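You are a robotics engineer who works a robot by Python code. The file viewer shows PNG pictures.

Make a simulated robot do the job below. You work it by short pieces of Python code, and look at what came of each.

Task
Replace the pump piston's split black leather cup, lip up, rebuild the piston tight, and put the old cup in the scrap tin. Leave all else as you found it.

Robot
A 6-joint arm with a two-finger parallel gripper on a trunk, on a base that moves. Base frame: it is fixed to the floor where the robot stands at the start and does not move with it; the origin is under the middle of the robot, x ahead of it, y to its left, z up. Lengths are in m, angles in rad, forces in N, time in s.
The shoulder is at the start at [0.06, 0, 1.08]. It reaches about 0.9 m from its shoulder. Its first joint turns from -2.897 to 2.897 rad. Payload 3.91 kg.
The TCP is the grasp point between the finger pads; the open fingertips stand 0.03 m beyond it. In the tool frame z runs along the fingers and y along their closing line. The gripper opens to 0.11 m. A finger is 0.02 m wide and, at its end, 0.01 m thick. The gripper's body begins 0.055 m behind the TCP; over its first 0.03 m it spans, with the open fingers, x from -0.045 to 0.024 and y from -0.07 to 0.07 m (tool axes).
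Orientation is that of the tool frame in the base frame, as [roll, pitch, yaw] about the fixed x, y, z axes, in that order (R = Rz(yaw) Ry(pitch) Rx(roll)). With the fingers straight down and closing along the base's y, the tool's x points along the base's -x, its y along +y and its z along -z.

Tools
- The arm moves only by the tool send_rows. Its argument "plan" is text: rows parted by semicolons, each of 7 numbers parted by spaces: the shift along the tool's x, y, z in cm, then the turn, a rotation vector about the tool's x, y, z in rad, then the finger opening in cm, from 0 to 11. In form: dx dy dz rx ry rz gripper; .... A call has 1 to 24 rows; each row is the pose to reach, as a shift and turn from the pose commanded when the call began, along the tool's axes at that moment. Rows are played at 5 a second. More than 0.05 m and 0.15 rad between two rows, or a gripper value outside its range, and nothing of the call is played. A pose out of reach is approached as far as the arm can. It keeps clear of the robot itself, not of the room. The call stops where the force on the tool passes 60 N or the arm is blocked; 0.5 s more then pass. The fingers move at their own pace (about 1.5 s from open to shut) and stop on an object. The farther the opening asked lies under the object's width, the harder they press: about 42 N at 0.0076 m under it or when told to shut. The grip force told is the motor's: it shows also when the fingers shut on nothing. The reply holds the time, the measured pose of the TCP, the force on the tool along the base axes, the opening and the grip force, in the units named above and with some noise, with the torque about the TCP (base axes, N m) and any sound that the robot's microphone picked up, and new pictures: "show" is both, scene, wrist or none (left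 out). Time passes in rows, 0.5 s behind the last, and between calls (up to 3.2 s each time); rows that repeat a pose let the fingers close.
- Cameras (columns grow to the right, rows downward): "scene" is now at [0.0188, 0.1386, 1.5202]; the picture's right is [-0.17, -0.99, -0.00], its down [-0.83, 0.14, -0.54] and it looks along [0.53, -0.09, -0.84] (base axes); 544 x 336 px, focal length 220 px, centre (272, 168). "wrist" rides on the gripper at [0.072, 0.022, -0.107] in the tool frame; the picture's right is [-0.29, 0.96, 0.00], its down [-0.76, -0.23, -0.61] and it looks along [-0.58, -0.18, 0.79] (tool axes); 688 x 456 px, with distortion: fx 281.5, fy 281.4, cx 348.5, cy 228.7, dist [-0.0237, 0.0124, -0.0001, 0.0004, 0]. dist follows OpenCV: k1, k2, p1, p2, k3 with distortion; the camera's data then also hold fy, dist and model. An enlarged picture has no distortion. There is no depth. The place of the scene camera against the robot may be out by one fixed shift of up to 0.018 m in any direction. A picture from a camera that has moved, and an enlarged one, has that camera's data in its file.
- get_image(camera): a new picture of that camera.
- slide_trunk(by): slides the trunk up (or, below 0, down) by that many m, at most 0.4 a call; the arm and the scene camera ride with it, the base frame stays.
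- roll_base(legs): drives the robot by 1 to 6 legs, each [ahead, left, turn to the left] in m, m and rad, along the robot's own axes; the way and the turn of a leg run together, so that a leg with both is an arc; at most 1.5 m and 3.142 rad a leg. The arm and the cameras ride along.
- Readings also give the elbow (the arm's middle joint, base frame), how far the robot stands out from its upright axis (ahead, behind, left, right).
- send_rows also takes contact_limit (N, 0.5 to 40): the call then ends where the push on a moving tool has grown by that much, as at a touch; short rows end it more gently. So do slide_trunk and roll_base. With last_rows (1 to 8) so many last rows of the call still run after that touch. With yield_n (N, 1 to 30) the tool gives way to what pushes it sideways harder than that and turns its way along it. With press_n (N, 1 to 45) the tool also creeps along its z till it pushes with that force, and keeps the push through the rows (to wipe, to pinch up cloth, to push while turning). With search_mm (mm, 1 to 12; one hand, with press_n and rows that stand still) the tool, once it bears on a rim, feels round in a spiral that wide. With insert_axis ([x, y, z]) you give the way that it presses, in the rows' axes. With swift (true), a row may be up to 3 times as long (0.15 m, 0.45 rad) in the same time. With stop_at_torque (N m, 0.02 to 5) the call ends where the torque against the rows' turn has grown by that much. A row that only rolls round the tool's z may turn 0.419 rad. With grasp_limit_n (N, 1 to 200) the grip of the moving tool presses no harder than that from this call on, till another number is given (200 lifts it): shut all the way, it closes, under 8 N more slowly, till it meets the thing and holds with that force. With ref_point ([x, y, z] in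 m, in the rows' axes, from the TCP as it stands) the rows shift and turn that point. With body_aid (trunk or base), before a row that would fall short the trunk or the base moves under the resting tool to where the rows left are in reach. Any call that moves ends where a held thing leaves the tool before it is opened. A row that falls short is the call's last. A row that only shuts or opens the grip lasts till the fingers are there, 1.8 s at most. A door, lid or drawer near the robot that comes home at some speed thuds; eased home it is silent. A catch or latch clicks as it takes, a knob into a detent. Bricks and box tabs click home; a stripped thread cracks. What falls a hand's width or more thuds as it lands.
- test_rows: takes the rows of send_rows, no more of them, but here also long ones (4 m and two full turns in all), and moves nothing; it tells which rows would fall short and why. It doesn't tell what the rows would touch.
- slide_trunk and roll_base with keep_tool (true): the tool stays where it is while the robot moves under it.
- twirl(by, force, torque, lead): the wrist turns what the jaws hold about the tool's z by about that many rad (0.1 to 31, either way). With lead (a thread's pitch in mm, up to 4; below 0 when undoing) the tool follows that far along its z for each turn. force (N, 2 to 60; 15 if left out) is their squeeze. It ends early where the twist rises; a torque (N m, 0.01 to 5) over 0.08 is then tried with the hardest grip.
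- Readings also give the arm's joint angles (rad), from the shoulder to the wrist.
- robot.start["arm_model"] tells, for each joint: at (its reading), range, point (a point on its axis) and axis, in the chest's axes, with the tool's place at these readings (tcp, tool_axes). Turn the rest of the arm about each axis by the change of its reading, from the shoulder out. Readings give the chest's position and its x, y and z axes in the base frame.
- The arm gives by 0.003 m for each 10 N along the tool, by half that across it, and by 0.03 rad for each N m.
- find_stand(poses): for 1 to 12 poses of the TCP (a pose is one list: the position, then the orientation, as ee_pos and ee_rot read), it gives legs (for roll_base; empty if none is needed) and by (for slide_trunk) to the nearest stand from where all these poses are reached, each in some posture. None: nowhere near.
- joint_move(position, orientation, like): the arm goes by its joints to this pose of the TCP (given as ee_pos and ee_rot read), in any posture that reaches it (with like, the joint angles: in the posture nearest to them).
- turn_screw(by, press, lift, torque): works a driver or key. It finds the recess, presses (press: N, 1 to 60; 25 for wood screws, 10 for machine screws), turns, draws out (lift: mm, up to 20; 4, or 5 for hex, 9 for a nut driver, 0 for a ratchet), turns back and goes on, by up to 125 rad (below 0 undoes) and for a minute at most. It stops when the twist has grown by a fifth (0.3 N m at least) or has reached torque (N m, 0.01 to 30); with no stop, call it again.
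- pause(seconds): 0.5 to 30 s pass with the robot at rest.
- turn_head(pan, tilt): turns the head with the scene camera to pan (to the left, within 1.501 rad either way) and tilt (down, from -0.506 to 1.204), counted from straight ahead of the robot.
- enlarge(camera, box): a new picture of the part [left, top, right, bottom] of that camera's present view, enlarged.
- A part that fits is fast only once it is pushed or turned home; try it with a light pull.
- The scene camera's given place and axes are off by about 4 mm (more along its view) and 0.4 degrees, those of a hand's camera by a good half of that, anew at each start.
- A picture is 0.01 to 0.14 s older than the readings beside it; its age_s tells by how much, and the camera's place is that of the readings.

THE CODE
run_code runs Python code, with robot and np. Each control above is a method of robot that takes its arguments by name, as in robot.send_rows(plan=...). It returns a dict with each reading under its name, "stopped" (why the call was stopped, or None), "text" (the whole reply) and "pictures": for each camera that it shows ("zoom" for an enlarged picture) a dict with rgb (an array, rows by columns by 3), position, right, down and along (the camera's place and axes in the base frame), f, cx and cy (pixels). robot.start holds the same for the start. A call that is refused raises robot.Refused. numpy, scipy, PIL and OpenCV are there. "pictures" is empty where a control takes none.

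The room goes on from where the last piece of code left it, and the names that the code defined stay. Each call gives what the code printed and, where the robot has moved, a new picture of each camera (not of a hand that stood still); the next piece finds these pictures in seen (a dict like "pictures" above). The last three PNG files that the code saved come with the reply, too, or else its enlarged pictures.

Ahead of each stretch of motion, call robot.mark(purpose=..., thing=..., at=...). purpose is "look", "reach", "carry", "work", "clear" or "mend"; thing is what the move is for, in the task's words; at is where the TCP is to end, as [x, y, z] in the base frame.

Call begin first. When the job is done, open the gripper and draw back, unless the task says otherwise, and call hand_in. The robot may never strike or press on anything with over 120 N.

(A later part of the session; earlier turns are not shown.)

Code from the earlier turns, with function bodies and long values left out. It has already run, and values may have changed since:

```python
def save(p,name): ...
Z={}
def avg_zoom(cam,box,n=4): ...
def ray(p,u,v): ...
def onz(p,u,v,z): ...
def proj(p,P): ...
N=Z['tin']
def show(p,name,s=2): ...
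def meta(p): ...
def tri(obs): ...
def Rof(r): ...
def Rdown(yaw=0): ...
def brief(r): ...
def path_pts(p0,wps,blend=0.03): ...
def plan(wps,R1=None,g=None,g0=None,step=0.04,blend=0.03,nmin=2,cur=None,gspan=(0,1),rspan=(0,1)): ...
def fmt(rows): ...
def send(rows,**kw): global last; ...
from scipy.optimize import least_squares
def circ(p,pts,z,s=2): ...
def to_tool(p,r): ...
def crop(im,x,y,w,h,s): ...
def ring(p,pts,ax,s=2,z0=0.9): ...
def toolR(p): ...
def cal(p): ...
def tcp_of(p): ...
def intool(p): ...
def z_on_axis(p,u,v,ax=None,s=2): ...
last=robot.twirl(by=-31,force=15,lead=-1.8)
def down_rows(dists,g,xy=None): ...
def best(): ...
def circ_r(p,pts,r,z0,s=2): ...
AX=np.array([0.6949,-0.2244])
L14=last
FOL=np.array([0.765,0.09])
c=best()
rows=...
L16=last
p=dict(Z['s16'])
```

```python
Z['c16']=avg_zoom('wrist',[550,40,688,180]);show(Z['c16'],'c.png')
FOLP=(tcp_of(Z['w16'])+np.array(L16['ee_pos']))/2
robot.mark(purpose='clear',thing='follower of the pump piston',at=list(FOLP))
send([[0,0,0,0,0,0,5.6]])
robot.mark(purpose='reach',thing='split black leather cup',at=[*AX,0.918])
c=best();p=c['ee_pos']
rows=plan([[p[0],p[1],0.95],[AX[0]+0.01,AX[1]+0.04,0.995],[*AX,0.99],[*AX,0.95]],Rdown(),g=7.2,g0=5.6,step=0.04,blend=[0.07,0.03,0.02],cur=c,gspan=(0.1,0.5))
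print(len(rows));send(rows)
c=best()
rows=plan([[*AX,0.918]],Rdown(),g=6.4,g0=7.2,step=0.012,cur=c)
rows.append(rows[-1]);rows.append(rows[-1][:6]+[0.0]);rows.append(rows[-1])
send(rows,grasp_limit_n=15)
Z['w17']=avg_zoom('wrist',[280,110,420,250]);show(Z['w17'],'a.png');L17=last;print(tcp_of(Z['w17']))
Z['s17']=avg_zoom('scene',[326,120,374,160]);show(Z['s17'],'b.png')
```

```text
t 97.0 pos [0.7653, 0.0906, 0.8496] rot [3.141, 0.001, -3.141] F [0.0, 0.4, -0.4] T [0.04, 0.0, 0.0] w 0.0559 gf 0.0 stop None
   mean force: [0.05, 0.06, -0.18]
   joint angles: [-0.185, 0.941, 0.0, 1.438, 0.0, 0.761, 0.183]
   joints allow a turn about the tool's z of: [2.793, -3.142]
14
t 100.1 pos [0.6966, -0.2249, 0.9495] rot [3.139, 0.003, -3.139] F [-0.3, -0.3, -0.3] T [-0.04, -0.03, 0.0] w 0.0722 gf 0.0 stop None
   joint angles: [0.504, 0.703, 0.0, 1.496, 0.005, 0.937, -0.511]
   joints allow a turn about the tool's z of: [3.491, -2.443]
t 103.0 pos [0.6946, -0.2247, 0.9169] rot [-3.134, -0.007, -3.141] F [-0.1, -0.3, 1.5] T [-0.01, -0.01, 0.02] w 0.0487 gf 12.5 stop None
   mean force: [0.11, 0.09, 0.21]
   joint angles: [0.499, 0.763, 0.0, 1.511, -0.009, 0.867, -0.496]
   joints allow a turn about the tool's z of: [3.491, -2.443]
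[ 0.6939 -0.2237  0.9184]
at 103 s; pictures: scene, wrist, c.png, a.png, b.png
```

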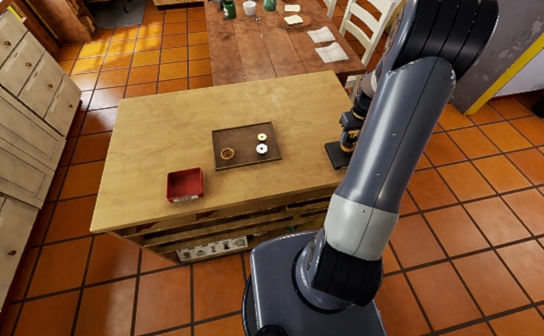

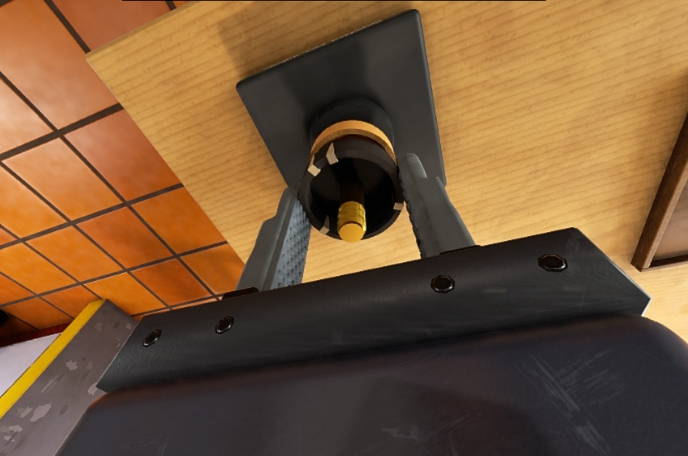

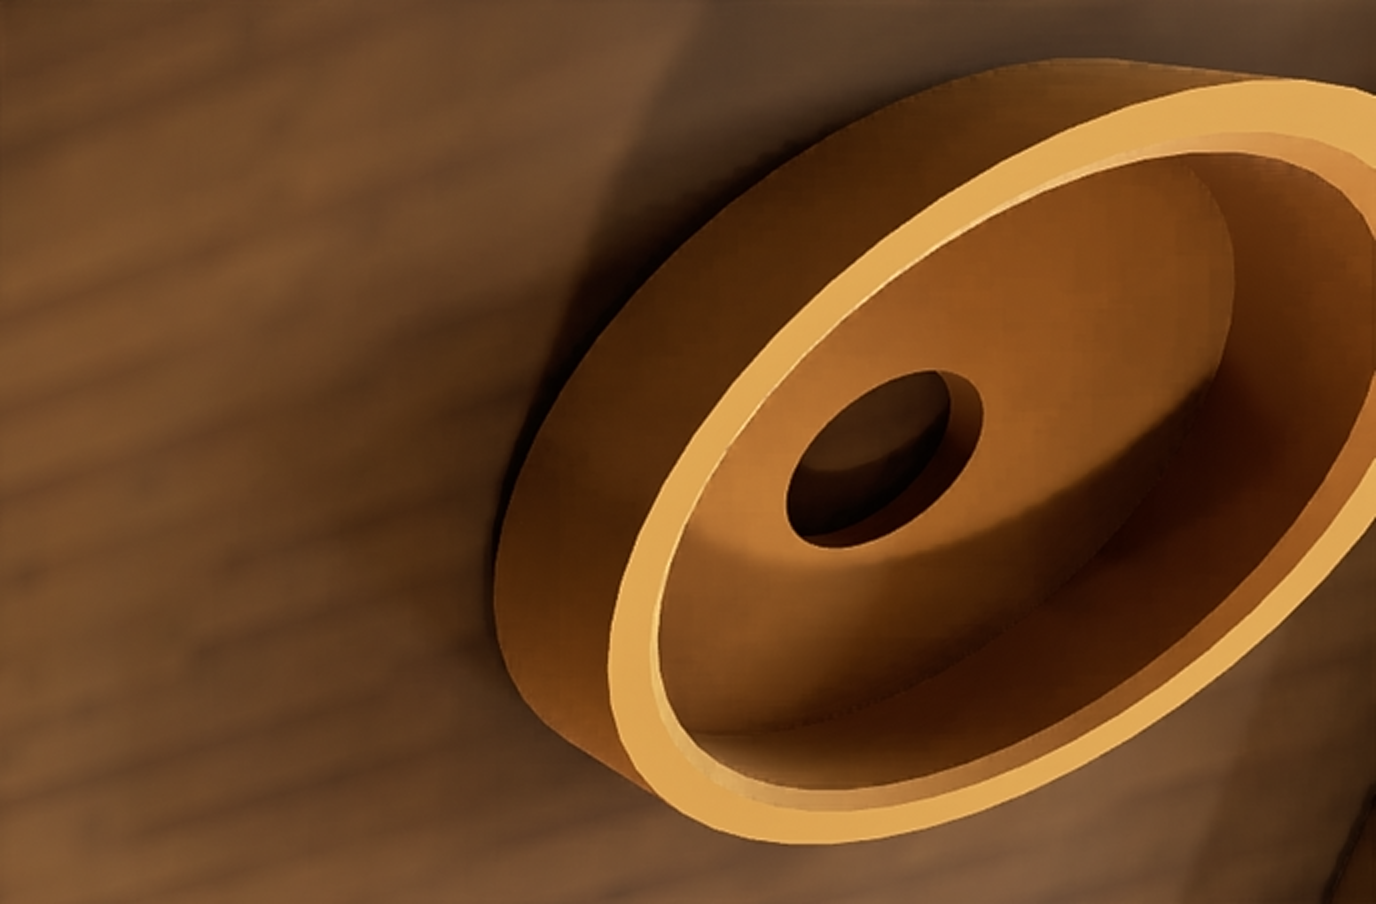

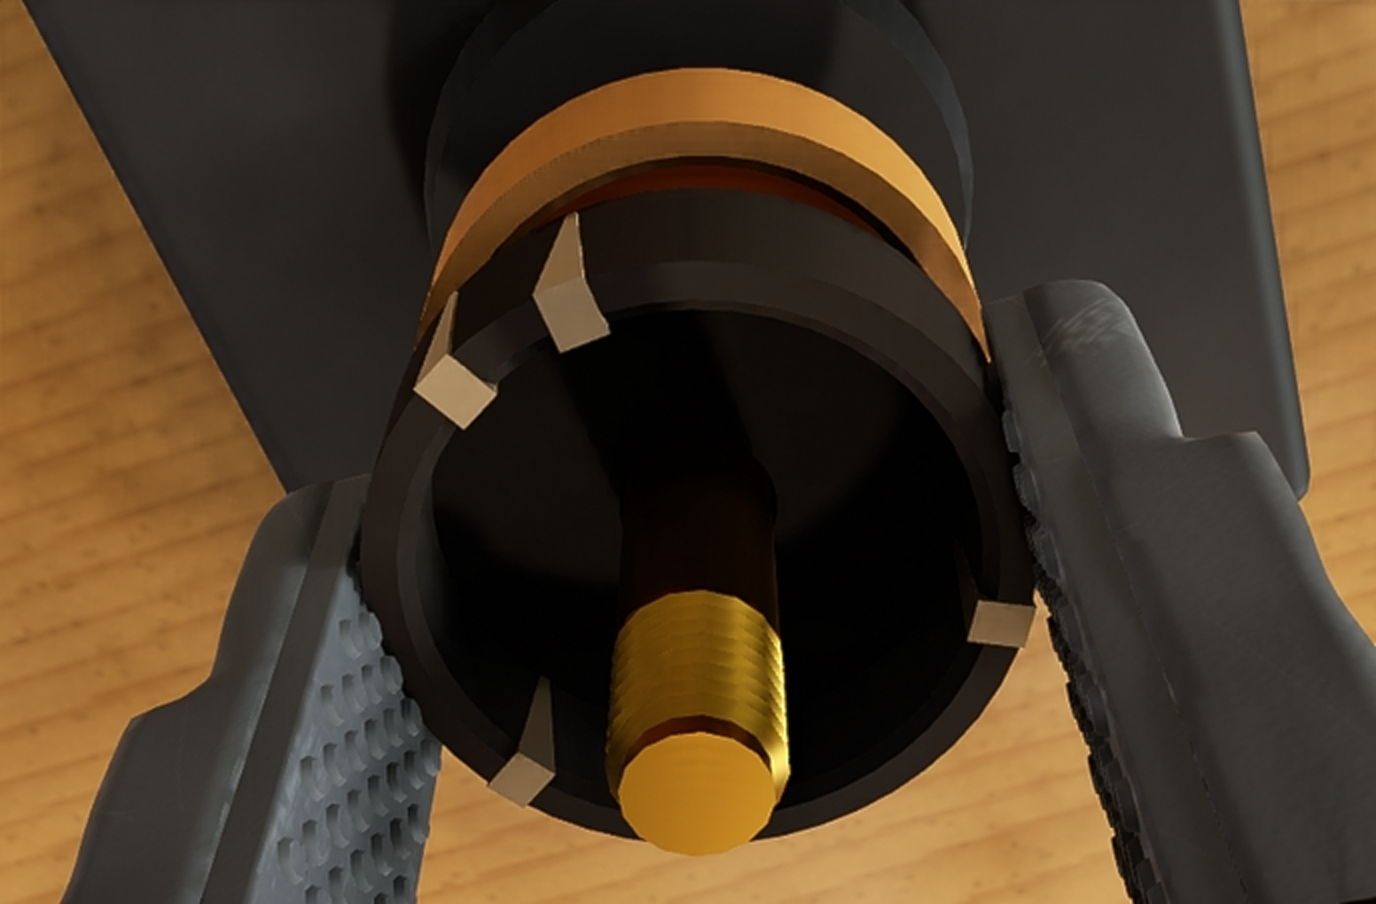

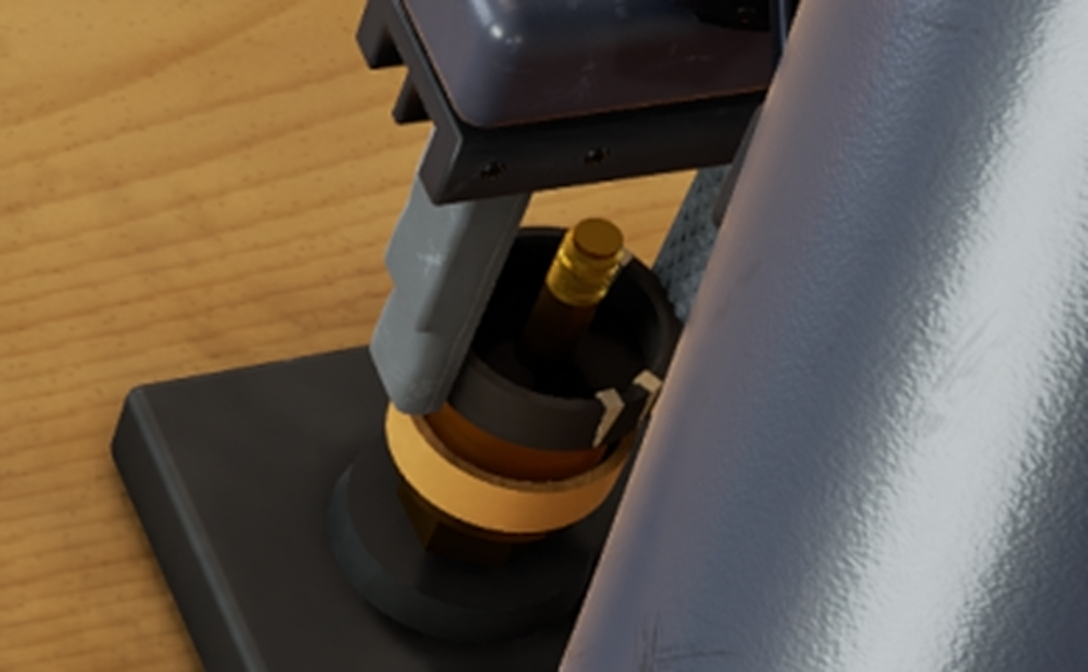

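```python
Z['n17']=avg_zoom('scene',[158,160,214,208]);show(Z['n17'],'c.png');print(meta(Z['n17']))
CUPG=(tcp_of(Z['w17'])+np.array(L17['ee_pos']))/2
robot.mark(purpose='carry',thing='split black leather cup',at=[0.655,0.375,0.833])
c=best();p=c['ee_pos']
send(plan([[p[0],p[1],0.978]],Rdown(),g=0,step=0.012,cur=c))
Z['w18']=avg_zoom('wrist',[280,100,420,250]);show(Z['w18'],'a.png');L18=last;print(tcp_of(Z['w18']))
Z['s18']=avg_zoom('scene',[326,115,374,160]);show(Z['s18'],'b.png')
```

```text
{'position': array([0.2449, 0.139 , 1.5201]), 'right': array([-0.1717, -0.9852,  0.    ]), 'down': array([-0.8311,  0.1448, -0.5369]), 'along': array([ 0.5289, -0.0922, -0.8436]), 'f': 1538.5, 'cx': 874.0, 'cy': 56.0, 'age_s': 0.056}
t 104.9 pos [0.6951, -0.2243, 0.9784] rot [3.138, -0.005, -3.14] F [-0.4, 0.2, -0.4] T [0.02, -0.01, -0.01] w 0.0489 gf 12.2 stop None
   joint angles: [0.504, 0.656, 0.0, 1.471, 0.002, 1.019, -0.508]
   joints allow a turn about the tool's z of: [3.491, -2.443]
[ 0.6953 -0.2253  0.9786]
at 105 s; pictures: scene, wrist, c.png, a.png, b.png
```

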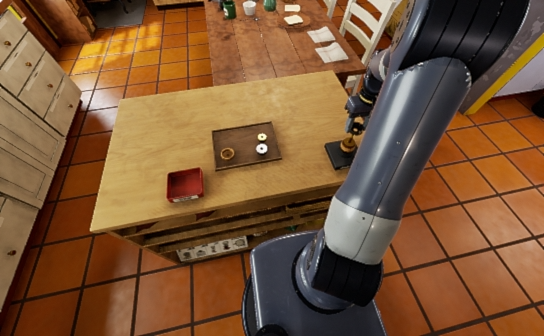

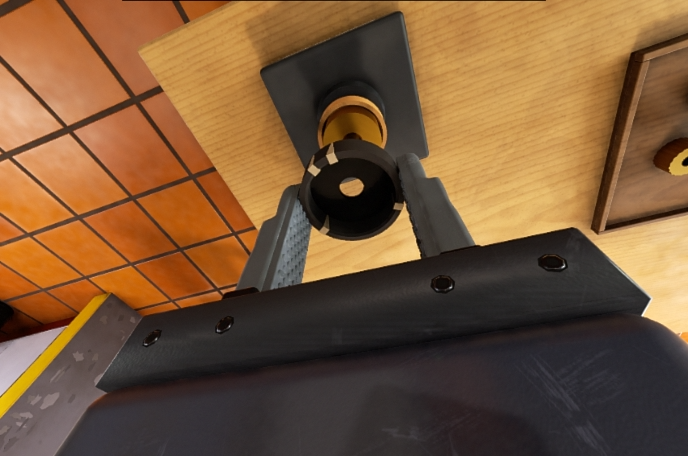

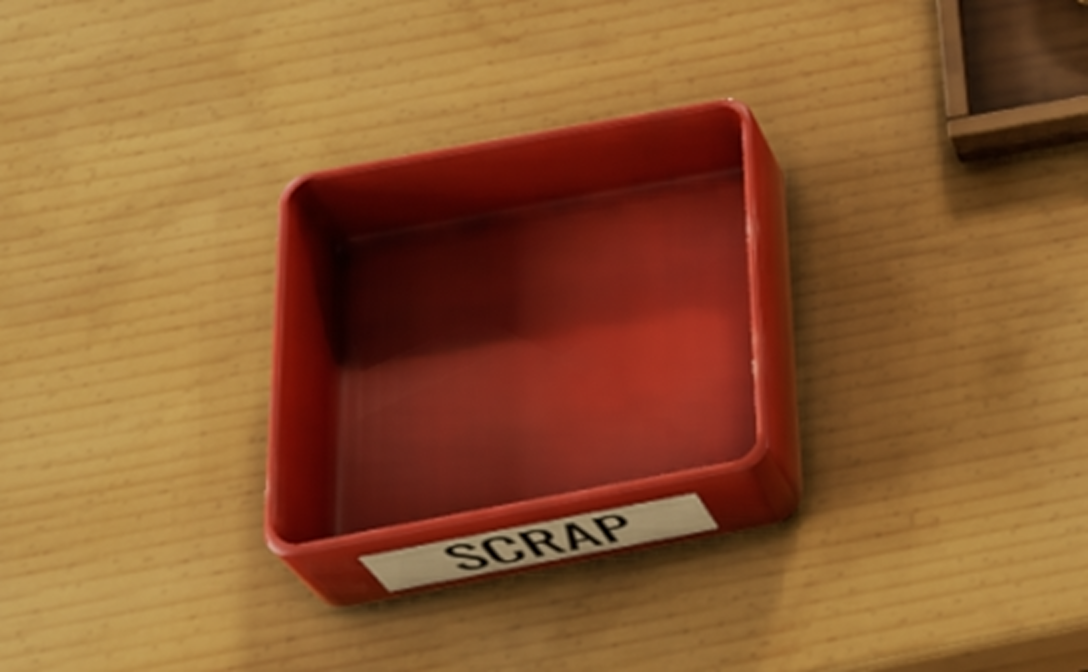

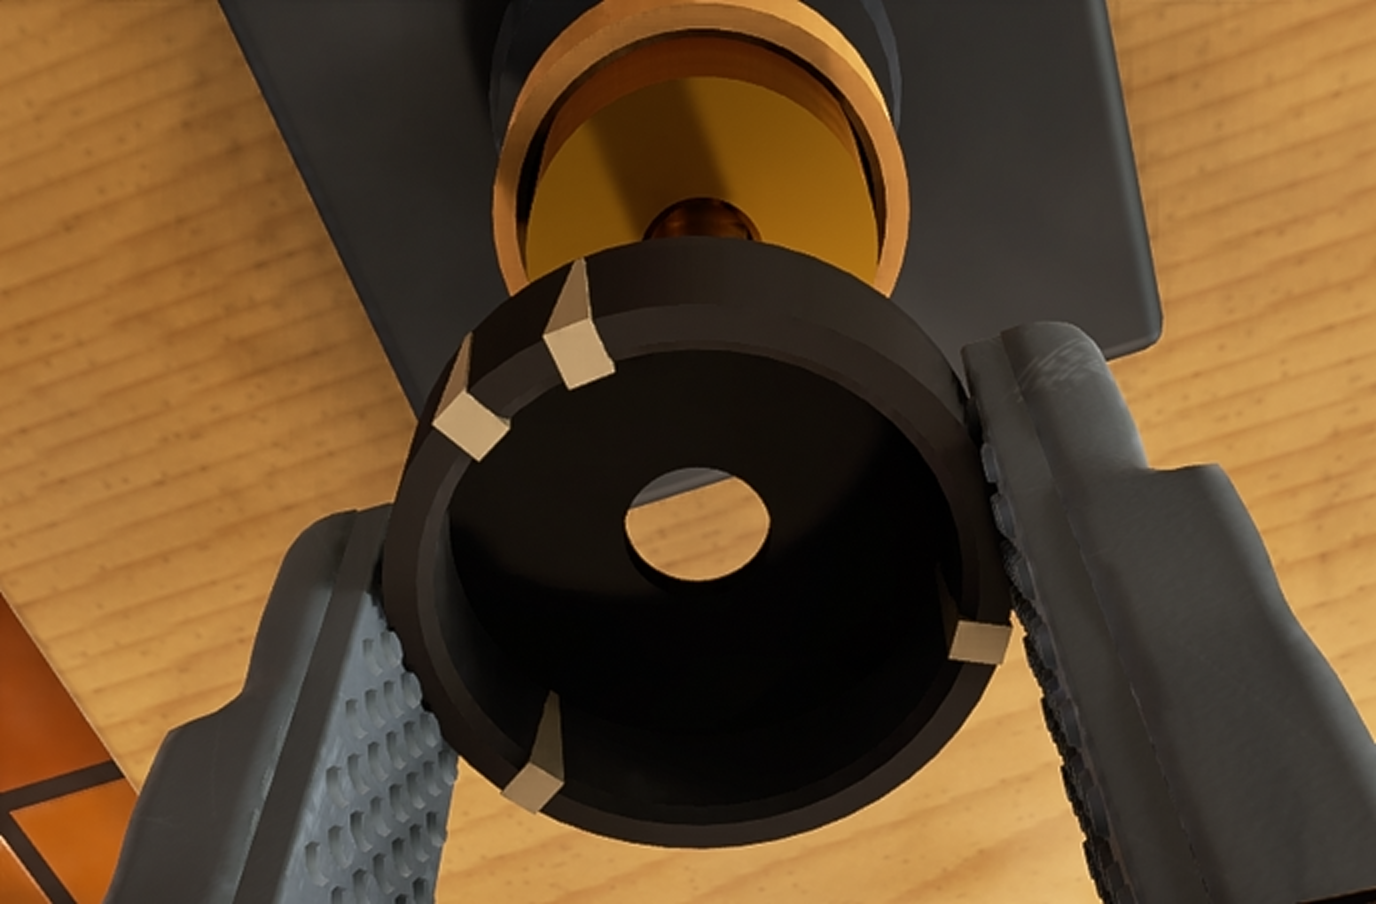

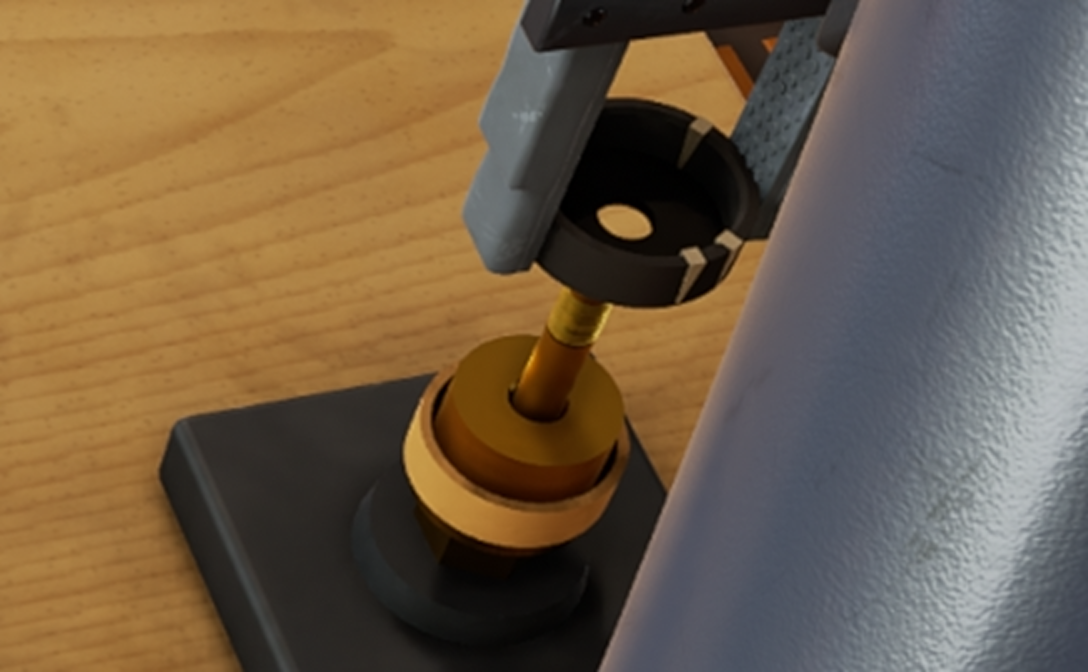

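```python
C=[]
for a,b in zip([(162,105),(366,73),(373,210),(157,244)],[(282,180),(745,96),(765,460),(266,552)]):
    X=tri([(N,*a),(Z['n17'],b[0]/2,b[1]/2)]);print(X);C.append(X[0])
print(np.mean(C,0))
print('tin bottom',tri([(N,182,277),(Z['n17'],333/2,605/2)]))
rim=[(608,670),(640,530),(760,350),(950,190),(1130,104),(1280,79),(1376,510),(1250,655),(1100,758),(950,820),(810,845),(680,810)]
print('new cup',circ_r(cal(Z['c16']),rim,0.0255,0.82),circ(cal(Z['c16']),rim,0.820))
print(circ(cal(Z['c16']),[(786,500),(850,400),(940,370),(984,415),(930,502),(835,548)],0.806))
```

```text
(array([0.7126, 0.4391, 0.8446]), [0.23, 0.23])
(array([0.7176, 0.321 , 0.8453]), [1.1, 1.1])
(array([0.6111, 0.317 , 0.8438]), [0.61, 0.61])
(array([0.6067, 0.4347, 0.8442]), [0.2, 0.2])
[0.662  0.378  0.8445]
tin bottom (array([0.6052, 0.431 , 0.8147]), [0.58, 0.58])
new cup (array([0.7669, 0.2249, 0.823 ]), np.float64(0.0003829940501080785)) (array([0.7686, 0.2276, 0.0261]), np.float64(0.0003928086030344953))
(array([0.7694, 0.2289, 0.0066]), np.float64(0.0001330369054254356))
at 105 s; pictures: none, as the robot has not moved
```

```python
TIN=np.array([0.659,0.382])
robot.mark(purpose='carry',thing='split black leather cup to the scrap tin',at=[*TIN,0.833])
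c=best();p=c['ee_pos']
rows=plan([[p[0],p[1]+0.08,0.98],[*TIN,0.95],[*TIN,0.885]],Rdown(0.03),g=0,step=0.042,blend=[0.03,0.06],cur=c)
print(len(rows));send(rows)
W19=robot.get_image(camera='wrist')['pictures']['wrist'];show(W19,'a.png')
```

```text
19
t 109.8 pos [0.662, 0.3825, 0.8862] rot [-3.142, 0.005, -3.115] F [0.1, -0.4, -0.2] T [0.0, -0.03, 0.01] w 0.0489 gf 12.1 stop None
   joint angles: [-0.792, 0.958, 0.0, 1.241, -0.005, 0.937, 0.77]
   joints allow a turn about the tool's z of: [2.094, -3.665]
at 110 s; pictures: scene, wrist, a.png
```

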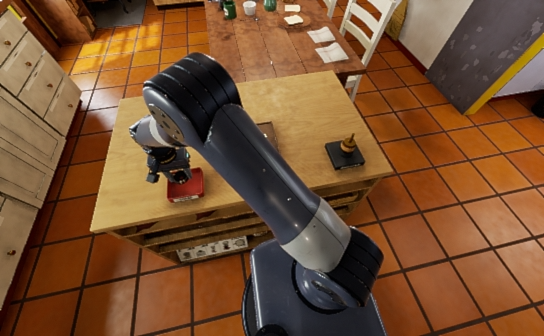

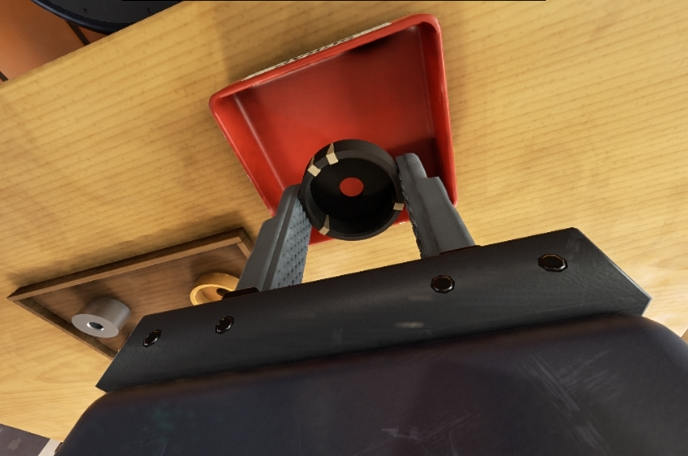

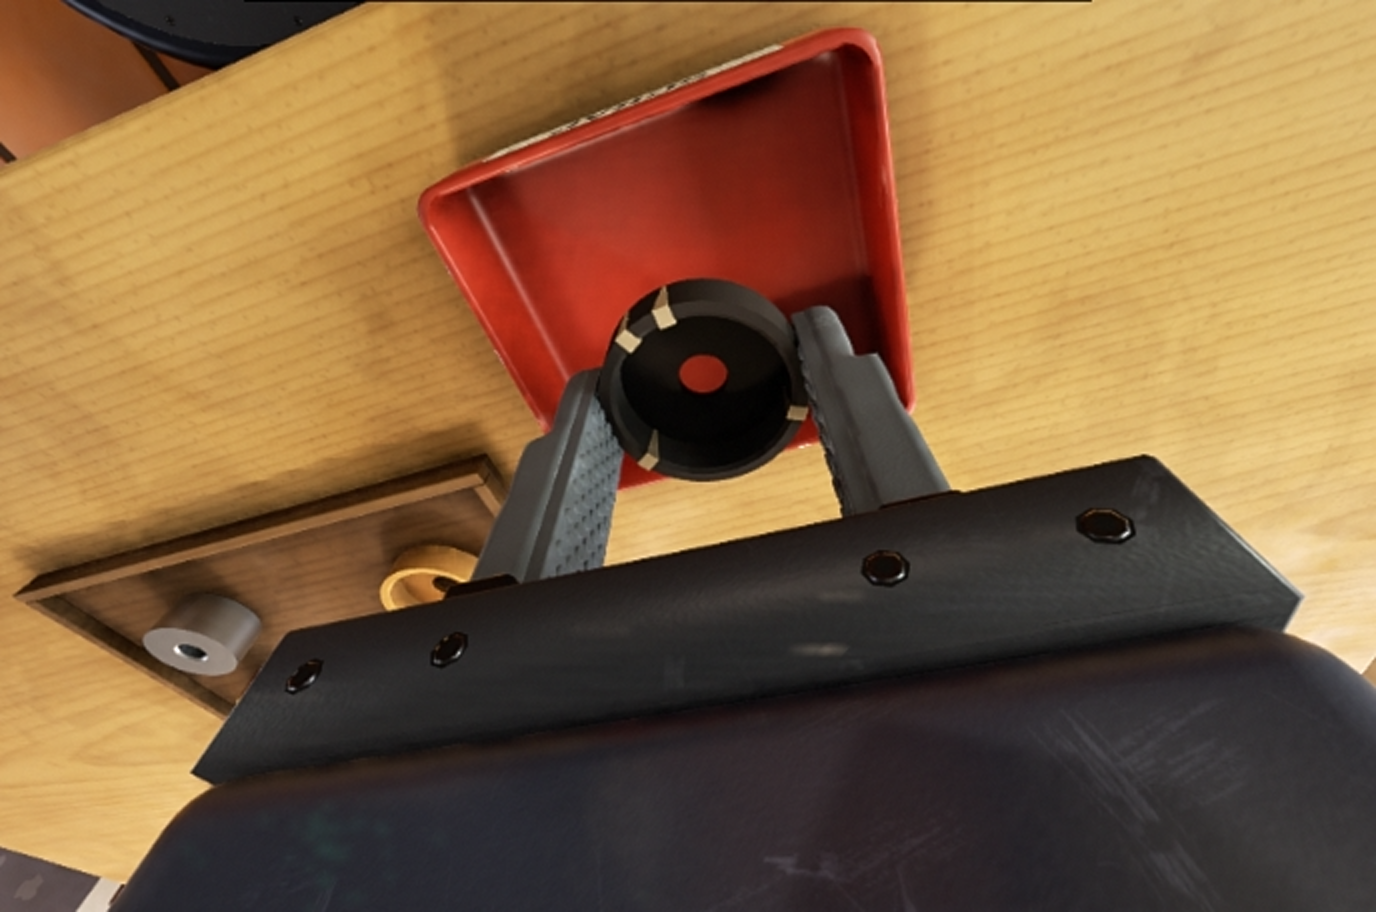

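```python
cs=[onz(cal(W19),u/2,v/2,0.833) for u,v in [(412,200),(877,18),(915,418)]];print(cs,(cs[0]+cs[2])/2)
mid=(cs[0]+cs[2])/2
assert np.linalg.norm(mid[:2]-np.array(last['ee_pos'][:2]))<0.012
c=best();dxy=mid[:2]-c['ee_pos'][:2]
send(down_rows(list(np.arange(0.005,0.0451,0.005))+list(np.arange(0.047,0.066,0.002)),0,xy=dxy),contact_limit=3)
```

```text
[array([0.6043, 0.3192, 0.833 ]), array([0.5985, 0.4379, 0.833 ]), array([0.708 , 0.4417, 0.833 ])] [0.6561 0.3805 0.833 ]
t 113.1 pos [0.6572, 0.3806, 0.8337] rot [-3.142, 0.005, -3.115] F [-0.3, -1.1, 0.2] T [0.02, -0.01, -0.02] w 0.0489 gf 12.5 stop stopped in row 14: the force on the tool changed by as much as was asked; the commanded pose now lies on the row's line, as far along as the tool got
   joint angles: [-0.798, 1.047, 0.0, 1.258, -0.005, 0.831, 0.775]
   joints allow a turn about the tool's z of: [2.094, -3.665]
   stopped in row 14: the force on the tool changed by as much as was asked; the commanded pose now lies on the row's line, as far along as the tool got
at 113 s; pictures: scene, wrist
```

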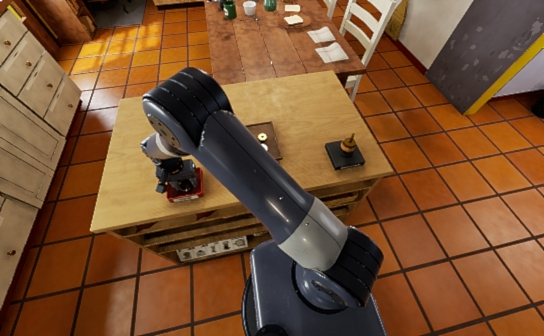

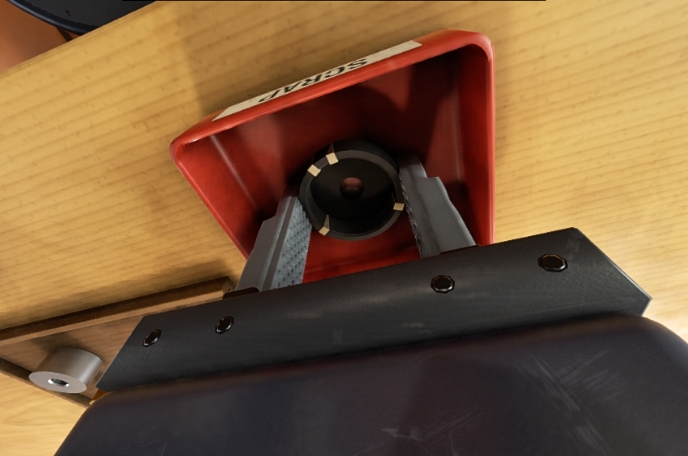

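```python
robot.mark(purpose='clear',thing='old cup in the scrap tin',at=[0.657,0.381,0.89])
send([[0,0,0,0,0,0,6.3]])
NEW=np.array([0.768,0.2265])
robot.mark(purpose='reach',thing='new leather cup',at=[*NEW,0.836])
c=best();p=c['ee_pos']
rows=plan([[p[0],p[1],0.91],[*NEW,0.91],[*NEW,0.865]],Rdown(),g=6.3,step=0.035,blend=[0.035,0.03],cur=c,rspan=(0.2,0.9))
print(len(rows));send(rows)
Z['w20']=avg_zoom('wrist',[280,95,440,245]);show(Z['w20'],'a.png');L20=last;print(tcp_of(Z['w20']))
```

```text
t 113.7 pos [0.6572, 0.3813, 0.8337] rot [-3.14, 0.005, -3.115] F [1.6, -0.2, 0.9] T [-0.02, 0.01, -0.01] w 0.063 gf 0.1 stop None
   mean force: [-0.02, -0.25, 0.09]
   joint angles: [-0.799, 1.049, 0.0, 1.255, -0.005, 0.834, 0.777]
   joints allow a turn about the tool's z of: [2.094, -3.665]
11
t 116.2 pos [0.7676, 0.2255, 0.8649] rot [3.139, -0.002, -3.141] F [0.4, -0.6, 0.9] T [0.01, 0.03, 0.01] w 0.063 gf 0.0 stop None
   joint angles: [-0.435, 0.988, 0.0, 1.262, 0.003, 0.89, 0.433]
   joints allow a turn about the tool's z of: [2.443, -3.316]
[0.7669 0.2257 0.8658]
at 116 s; pictures: scene, wrist, a.png
```

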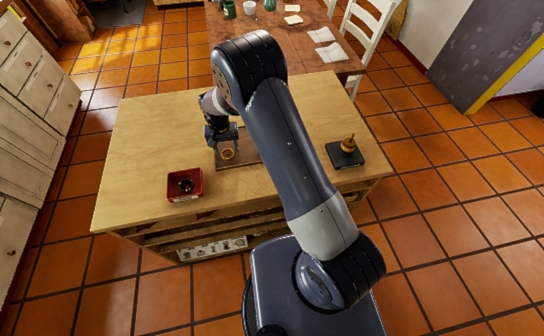

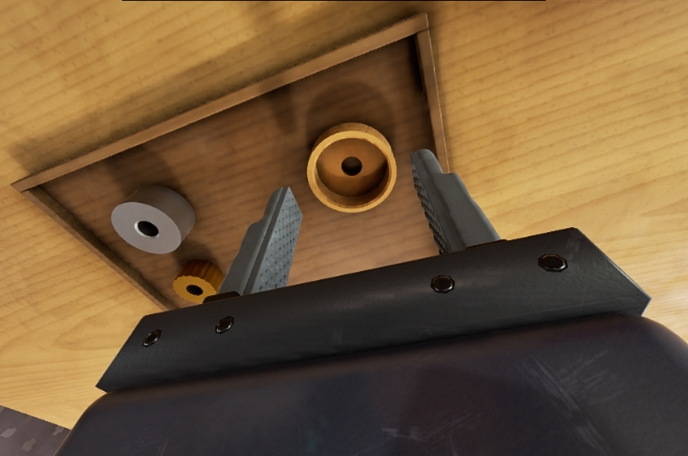

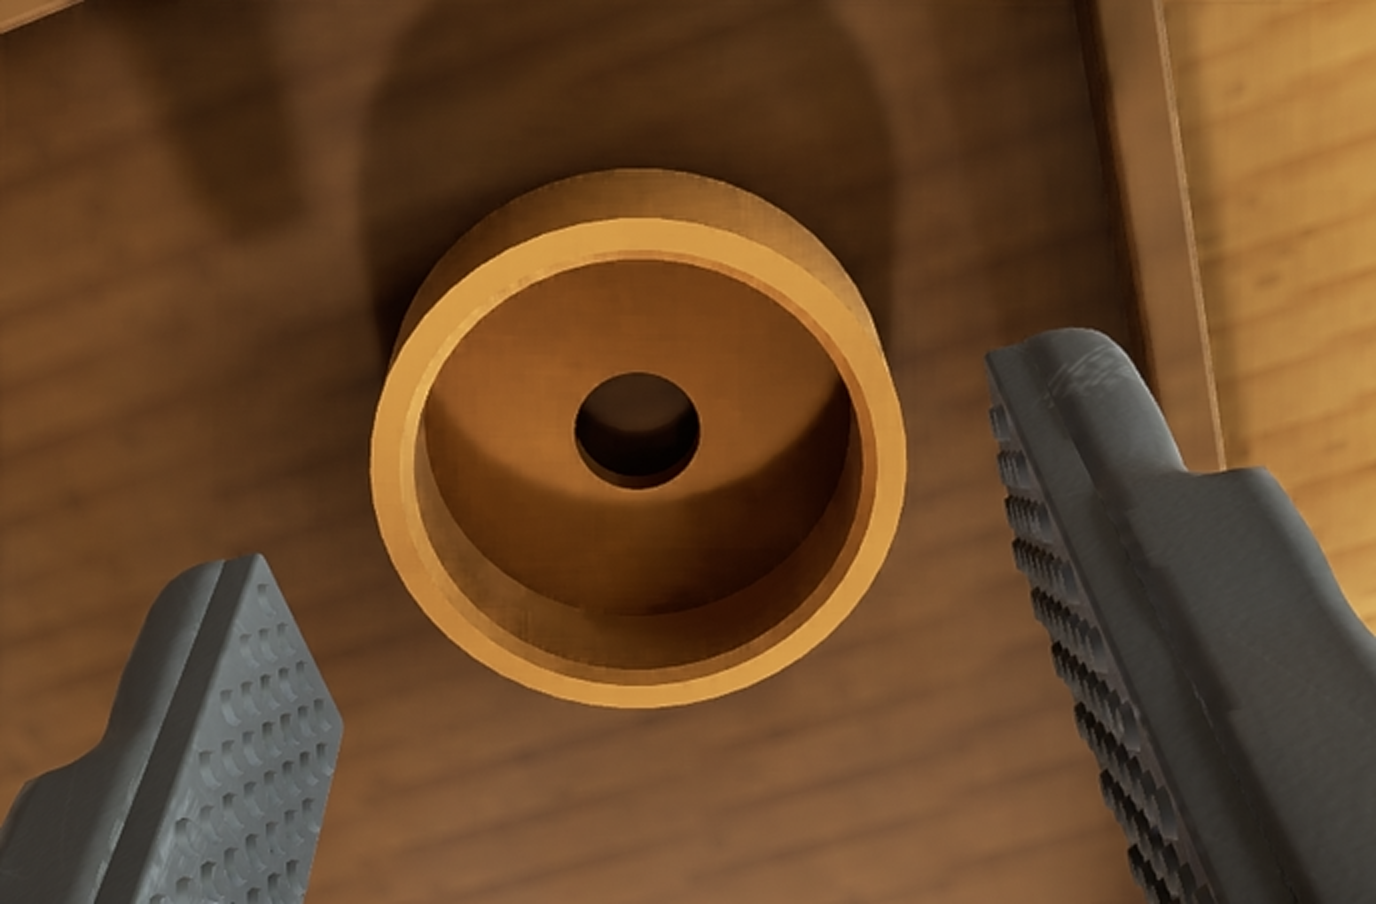

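```python
from scipy.ndimage import map_coordinates,gaussian_filter
def edge_pts(p,c,r,angs=None,win=5):
    im=gaussian_filter(p['rgb'].astype(float),(0.8,0.8,0))
    angs=np.linspace(0,2*np.pi,72,endpoint=False) if angs is None else angs
    P=np.array([[c[0]+r*np.cos(a),c[1]+r*np.sin(a),c[2]] for a in angs]);U=proj(p,P);U0=proj(p,c)[0];out=[]
    t=np.arange(-win,win+.01,0.1)
    for u in U:
        n=(u-U0)/np.linalg.norm(u-U0);xy=u+t[:,None]*n
        v=np.stack([map_coordinates(im[...,k],[xy[:,1],xy[:,0]],order=3,prefilter=False) for k in range(3)],1)
        g=np.linalg.norm(np.gradient(v,axis=0),axis=1);i=g.argmax()
        if 2<i<len(t)-3:out.append(xy[i])
    return np.array(out)
def fitc(p,pts,r=None,z=None,z0=0.03):
    if z is None:
        f=least_squares(lambda x:[(np.linalg.norm(onz(p,u,v,x[2])[:2]-x[:2])-r)*1000 for u,v in pts],[*onz(p,*pts.mean(0),z0)[:2],z0],loss='cauchy',f_scale=0.1,x_scale=0.001)
        return f.x,r,np.median(np.abs(f.fun))
    Q=np.array([onz(p,u,v,z)[:2] for u,v in pts])
    f=least_squares(lambda x:(np.linalg.norm(Q-x[:2],axis=1)-x[2])*1000,[*Q.mean(0),np.linalg.norm(Q-Q.mean(0),axis=1).mean()],loss='cauchy',f_scale=0.1,x_scale=0.001)
    return np.r_[f.x[:2],z],f.x[2],np.median(np.abs(f.fun))
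c20=cal(Z['w20'])
x,_=circ(c20,[(370,465),(638,217),(906,465),(638,709)],0.82)
pts=edge_pts(c20,[x[0],x[1],0.82],x[2])
for z in (0.818,0.82,0.822):print(fitc(c20,pts,z=z))
print('hole',tri([(c20,637/2,431/2),(cal(Z['c16']),885/2,459/2)]))
# old cup as it sat in the fingers, for reference
t18=intool(Z['w18']);x,_=circ(t18,[(384,570),(700,303),(1010,570),(700,848)],0.016);print(x)
print('wall',onz(c20,1130/2,300/2,0.812))
```

```text
(array([0.769 , 0.2251, 0.818 ]), np.float64(0.026178660770825476), np.float64(0.02172858727292684))
(array([0.768 , 0.2254, 0.82  ]), np.float64(0.02583102821545296), np.float64(0.0213882992564432))
(array([0.7671, 0.2257, 0.822 ]), np.float64(0.025483395217745182), np.float64(0.02104862410302194))
hole (array([0.7672, 0.2257, 0.81  ]), [0.12, 0.12])
[ 0.0002 -0.0003  0.0257]
wall [0.7669 0.2746 0.812 ]
at 116 s; pictures: none, as the robot has not moved
```

```python
NEW=np.array([0.768,0.2254])
c=best();c['ee_pos']=tcp_of(Z['w20'])
rows=plan([[*NEW,0.8368]],Rdown(),g=6.0,g0=6.3,step=0.011,cur=c)
rows.append(rows[-1]);rows.append(rows[-1][:6]+[0.0]);rows.append(rows[-1])
send(rows,grasp_limit_n=15)
Z['w21']=avg_zoom('wrist',[280,100,420,250]);show(Z['w21'],'a.png');L21=last;print(tcp_of(Z['w21']))
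t18=intool(Z['w18']);pts=edge_pts(t18,[0.0002,-0.0003,0.016],0.0257,win=3);print('old',fitc(t18,pts,r=0.0258,z0=0.016),fitc(t18,pts,z=0.016))
t21=intool(Z['w21']);pts=edge_pts(t21,[0.0002,-0.0003,0.0168],0.0257,win=7);print('new',fitc(t21,pts,r=0.0258,z0=0.016),fitc(t21,pts,z=0.017))
```

```text
t 118.6 pos [0.7679, 0.2245, 0.8372] rot [-3.137, -0.002, 3.138] F [-0.1, -1.0, 0.0] T [0.01, 0.03, -0.01] w 0.0503 gf 11.8 stop None
   mean force: [0.11, -0.33, 0.15]
   joint angles: [-0.433, 1.049, 0.0, 1.244, 0.0, 0.852, 0.436]
   joints allow a turn about the tool's z of: [2.443, -3.316]
[0.7692 0.2253 0.8363]
old (array([ 0.0003, -0.0003,  0.0159]), 0.0258, np.float64(0.036528903331275314)) (array([ 0.0003, -0.0003,  0.016 ]), np.float64(0.025820854574666933), np.float64(0.03646829941132343))
new (array([ 0.0003, -0.0002,  0.0161]), 0.0258, np.float64(0.021420498705935348)) (array([-0.0002, -0.0004,  0.017 ]), np.float64(0.025993420626519374), np.float64(0.021412021547873028))
at 119 s; pictures: scene, wrist, a.png
```

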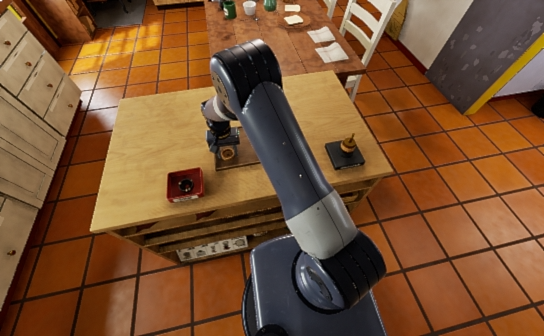

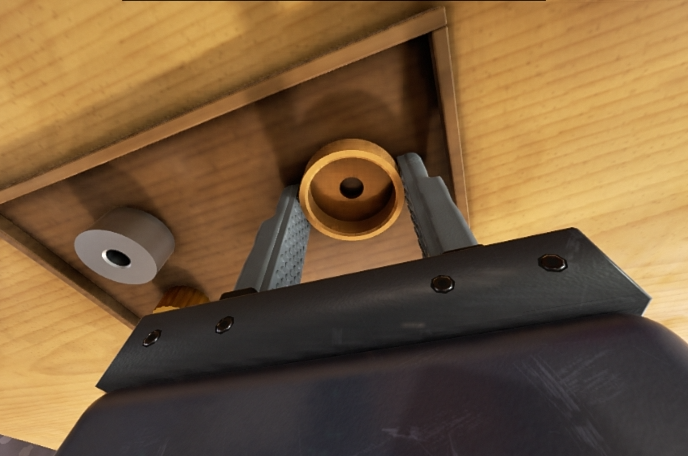

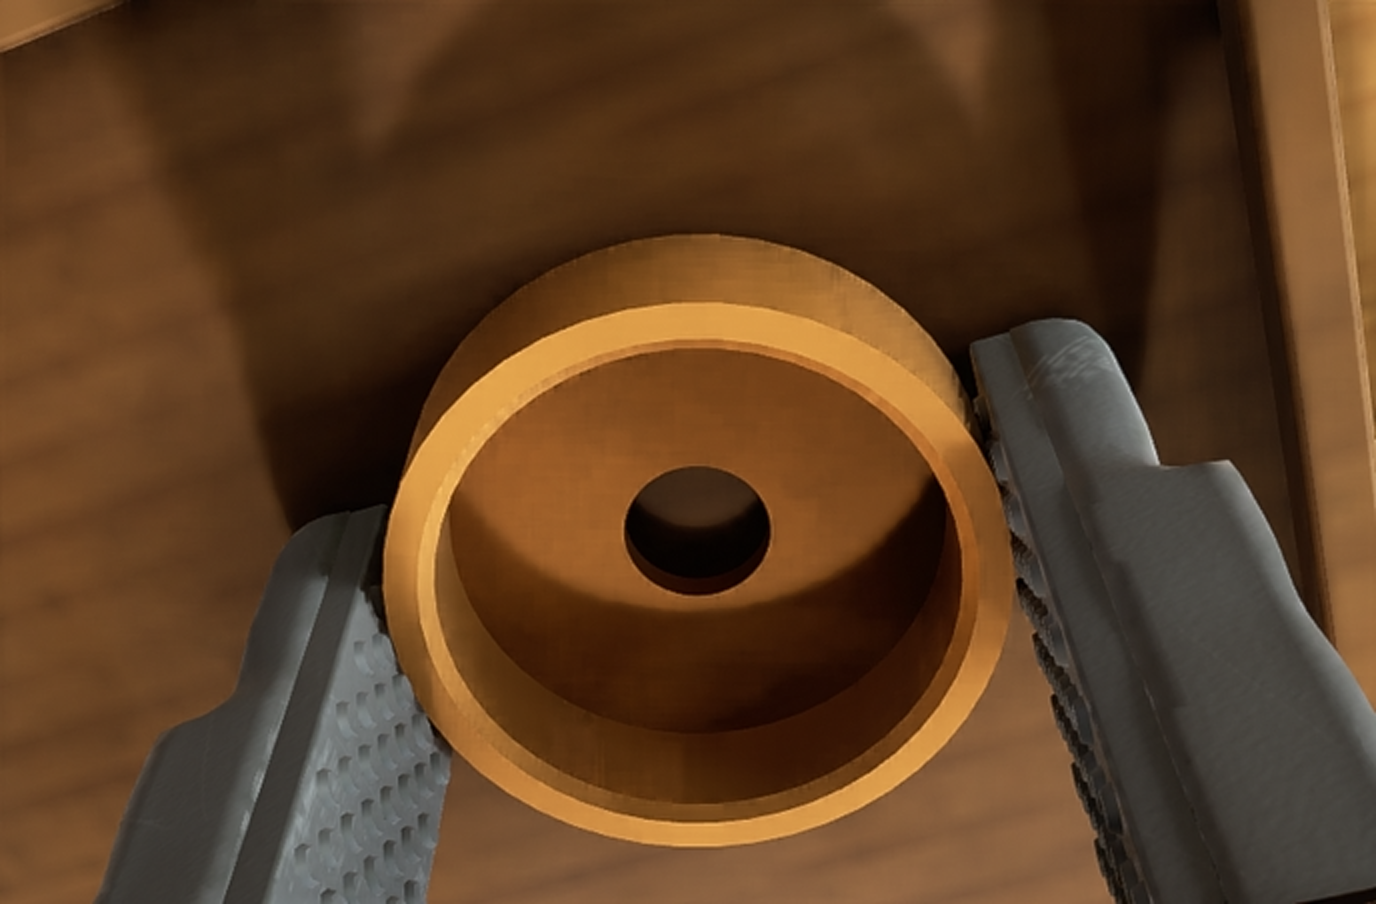

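```python
AX=np.array([0.6947,-0.2243])
robot.mark(purpose='carry',thing='new leather cup onto the piston',at=[*AX,0.918])
c=best();p=c['ee_pos']
rows=plan([[p[0],p[1],0.94],[AX[0]+0.008,AX[1]+0.05,1.0],[*AX,0.998],[*AX,0.968]],Rdown(),g=0,step=0.04,blend=[0.07,0.03,0.02],cur=c)
print(len(rows));send(rows)
Z['w22']=avg_zoom('wrist',[290,90,410,210]);show(Z['w22'],'a.png');L22=last;print(tcp_of(Z['w22']))
Z['s22']=avg_zoom('scene',[326,115,374,160]);show(Z['s22'],'b.png')
```

```text
17
t 123.2 pos [0.6942, -0.2245, 0.9662] rot [3.139, 0.006, 3.14] F [-0.3, 0.5, 0.1] T [-0.01, 0.0, 0.0] w 0.0503 gf 12.4 stop None
   joint angles: [0.506, 0.672, 0.0, 1.492, 0.009, 0.974, -0.508]
   joints allow a turn about the tool's z of: [3.491, -2.443]
[ 0.693  -0.2249  0.9665]
at 123 s; pictures: scene, wrist, a.png, b.png
```

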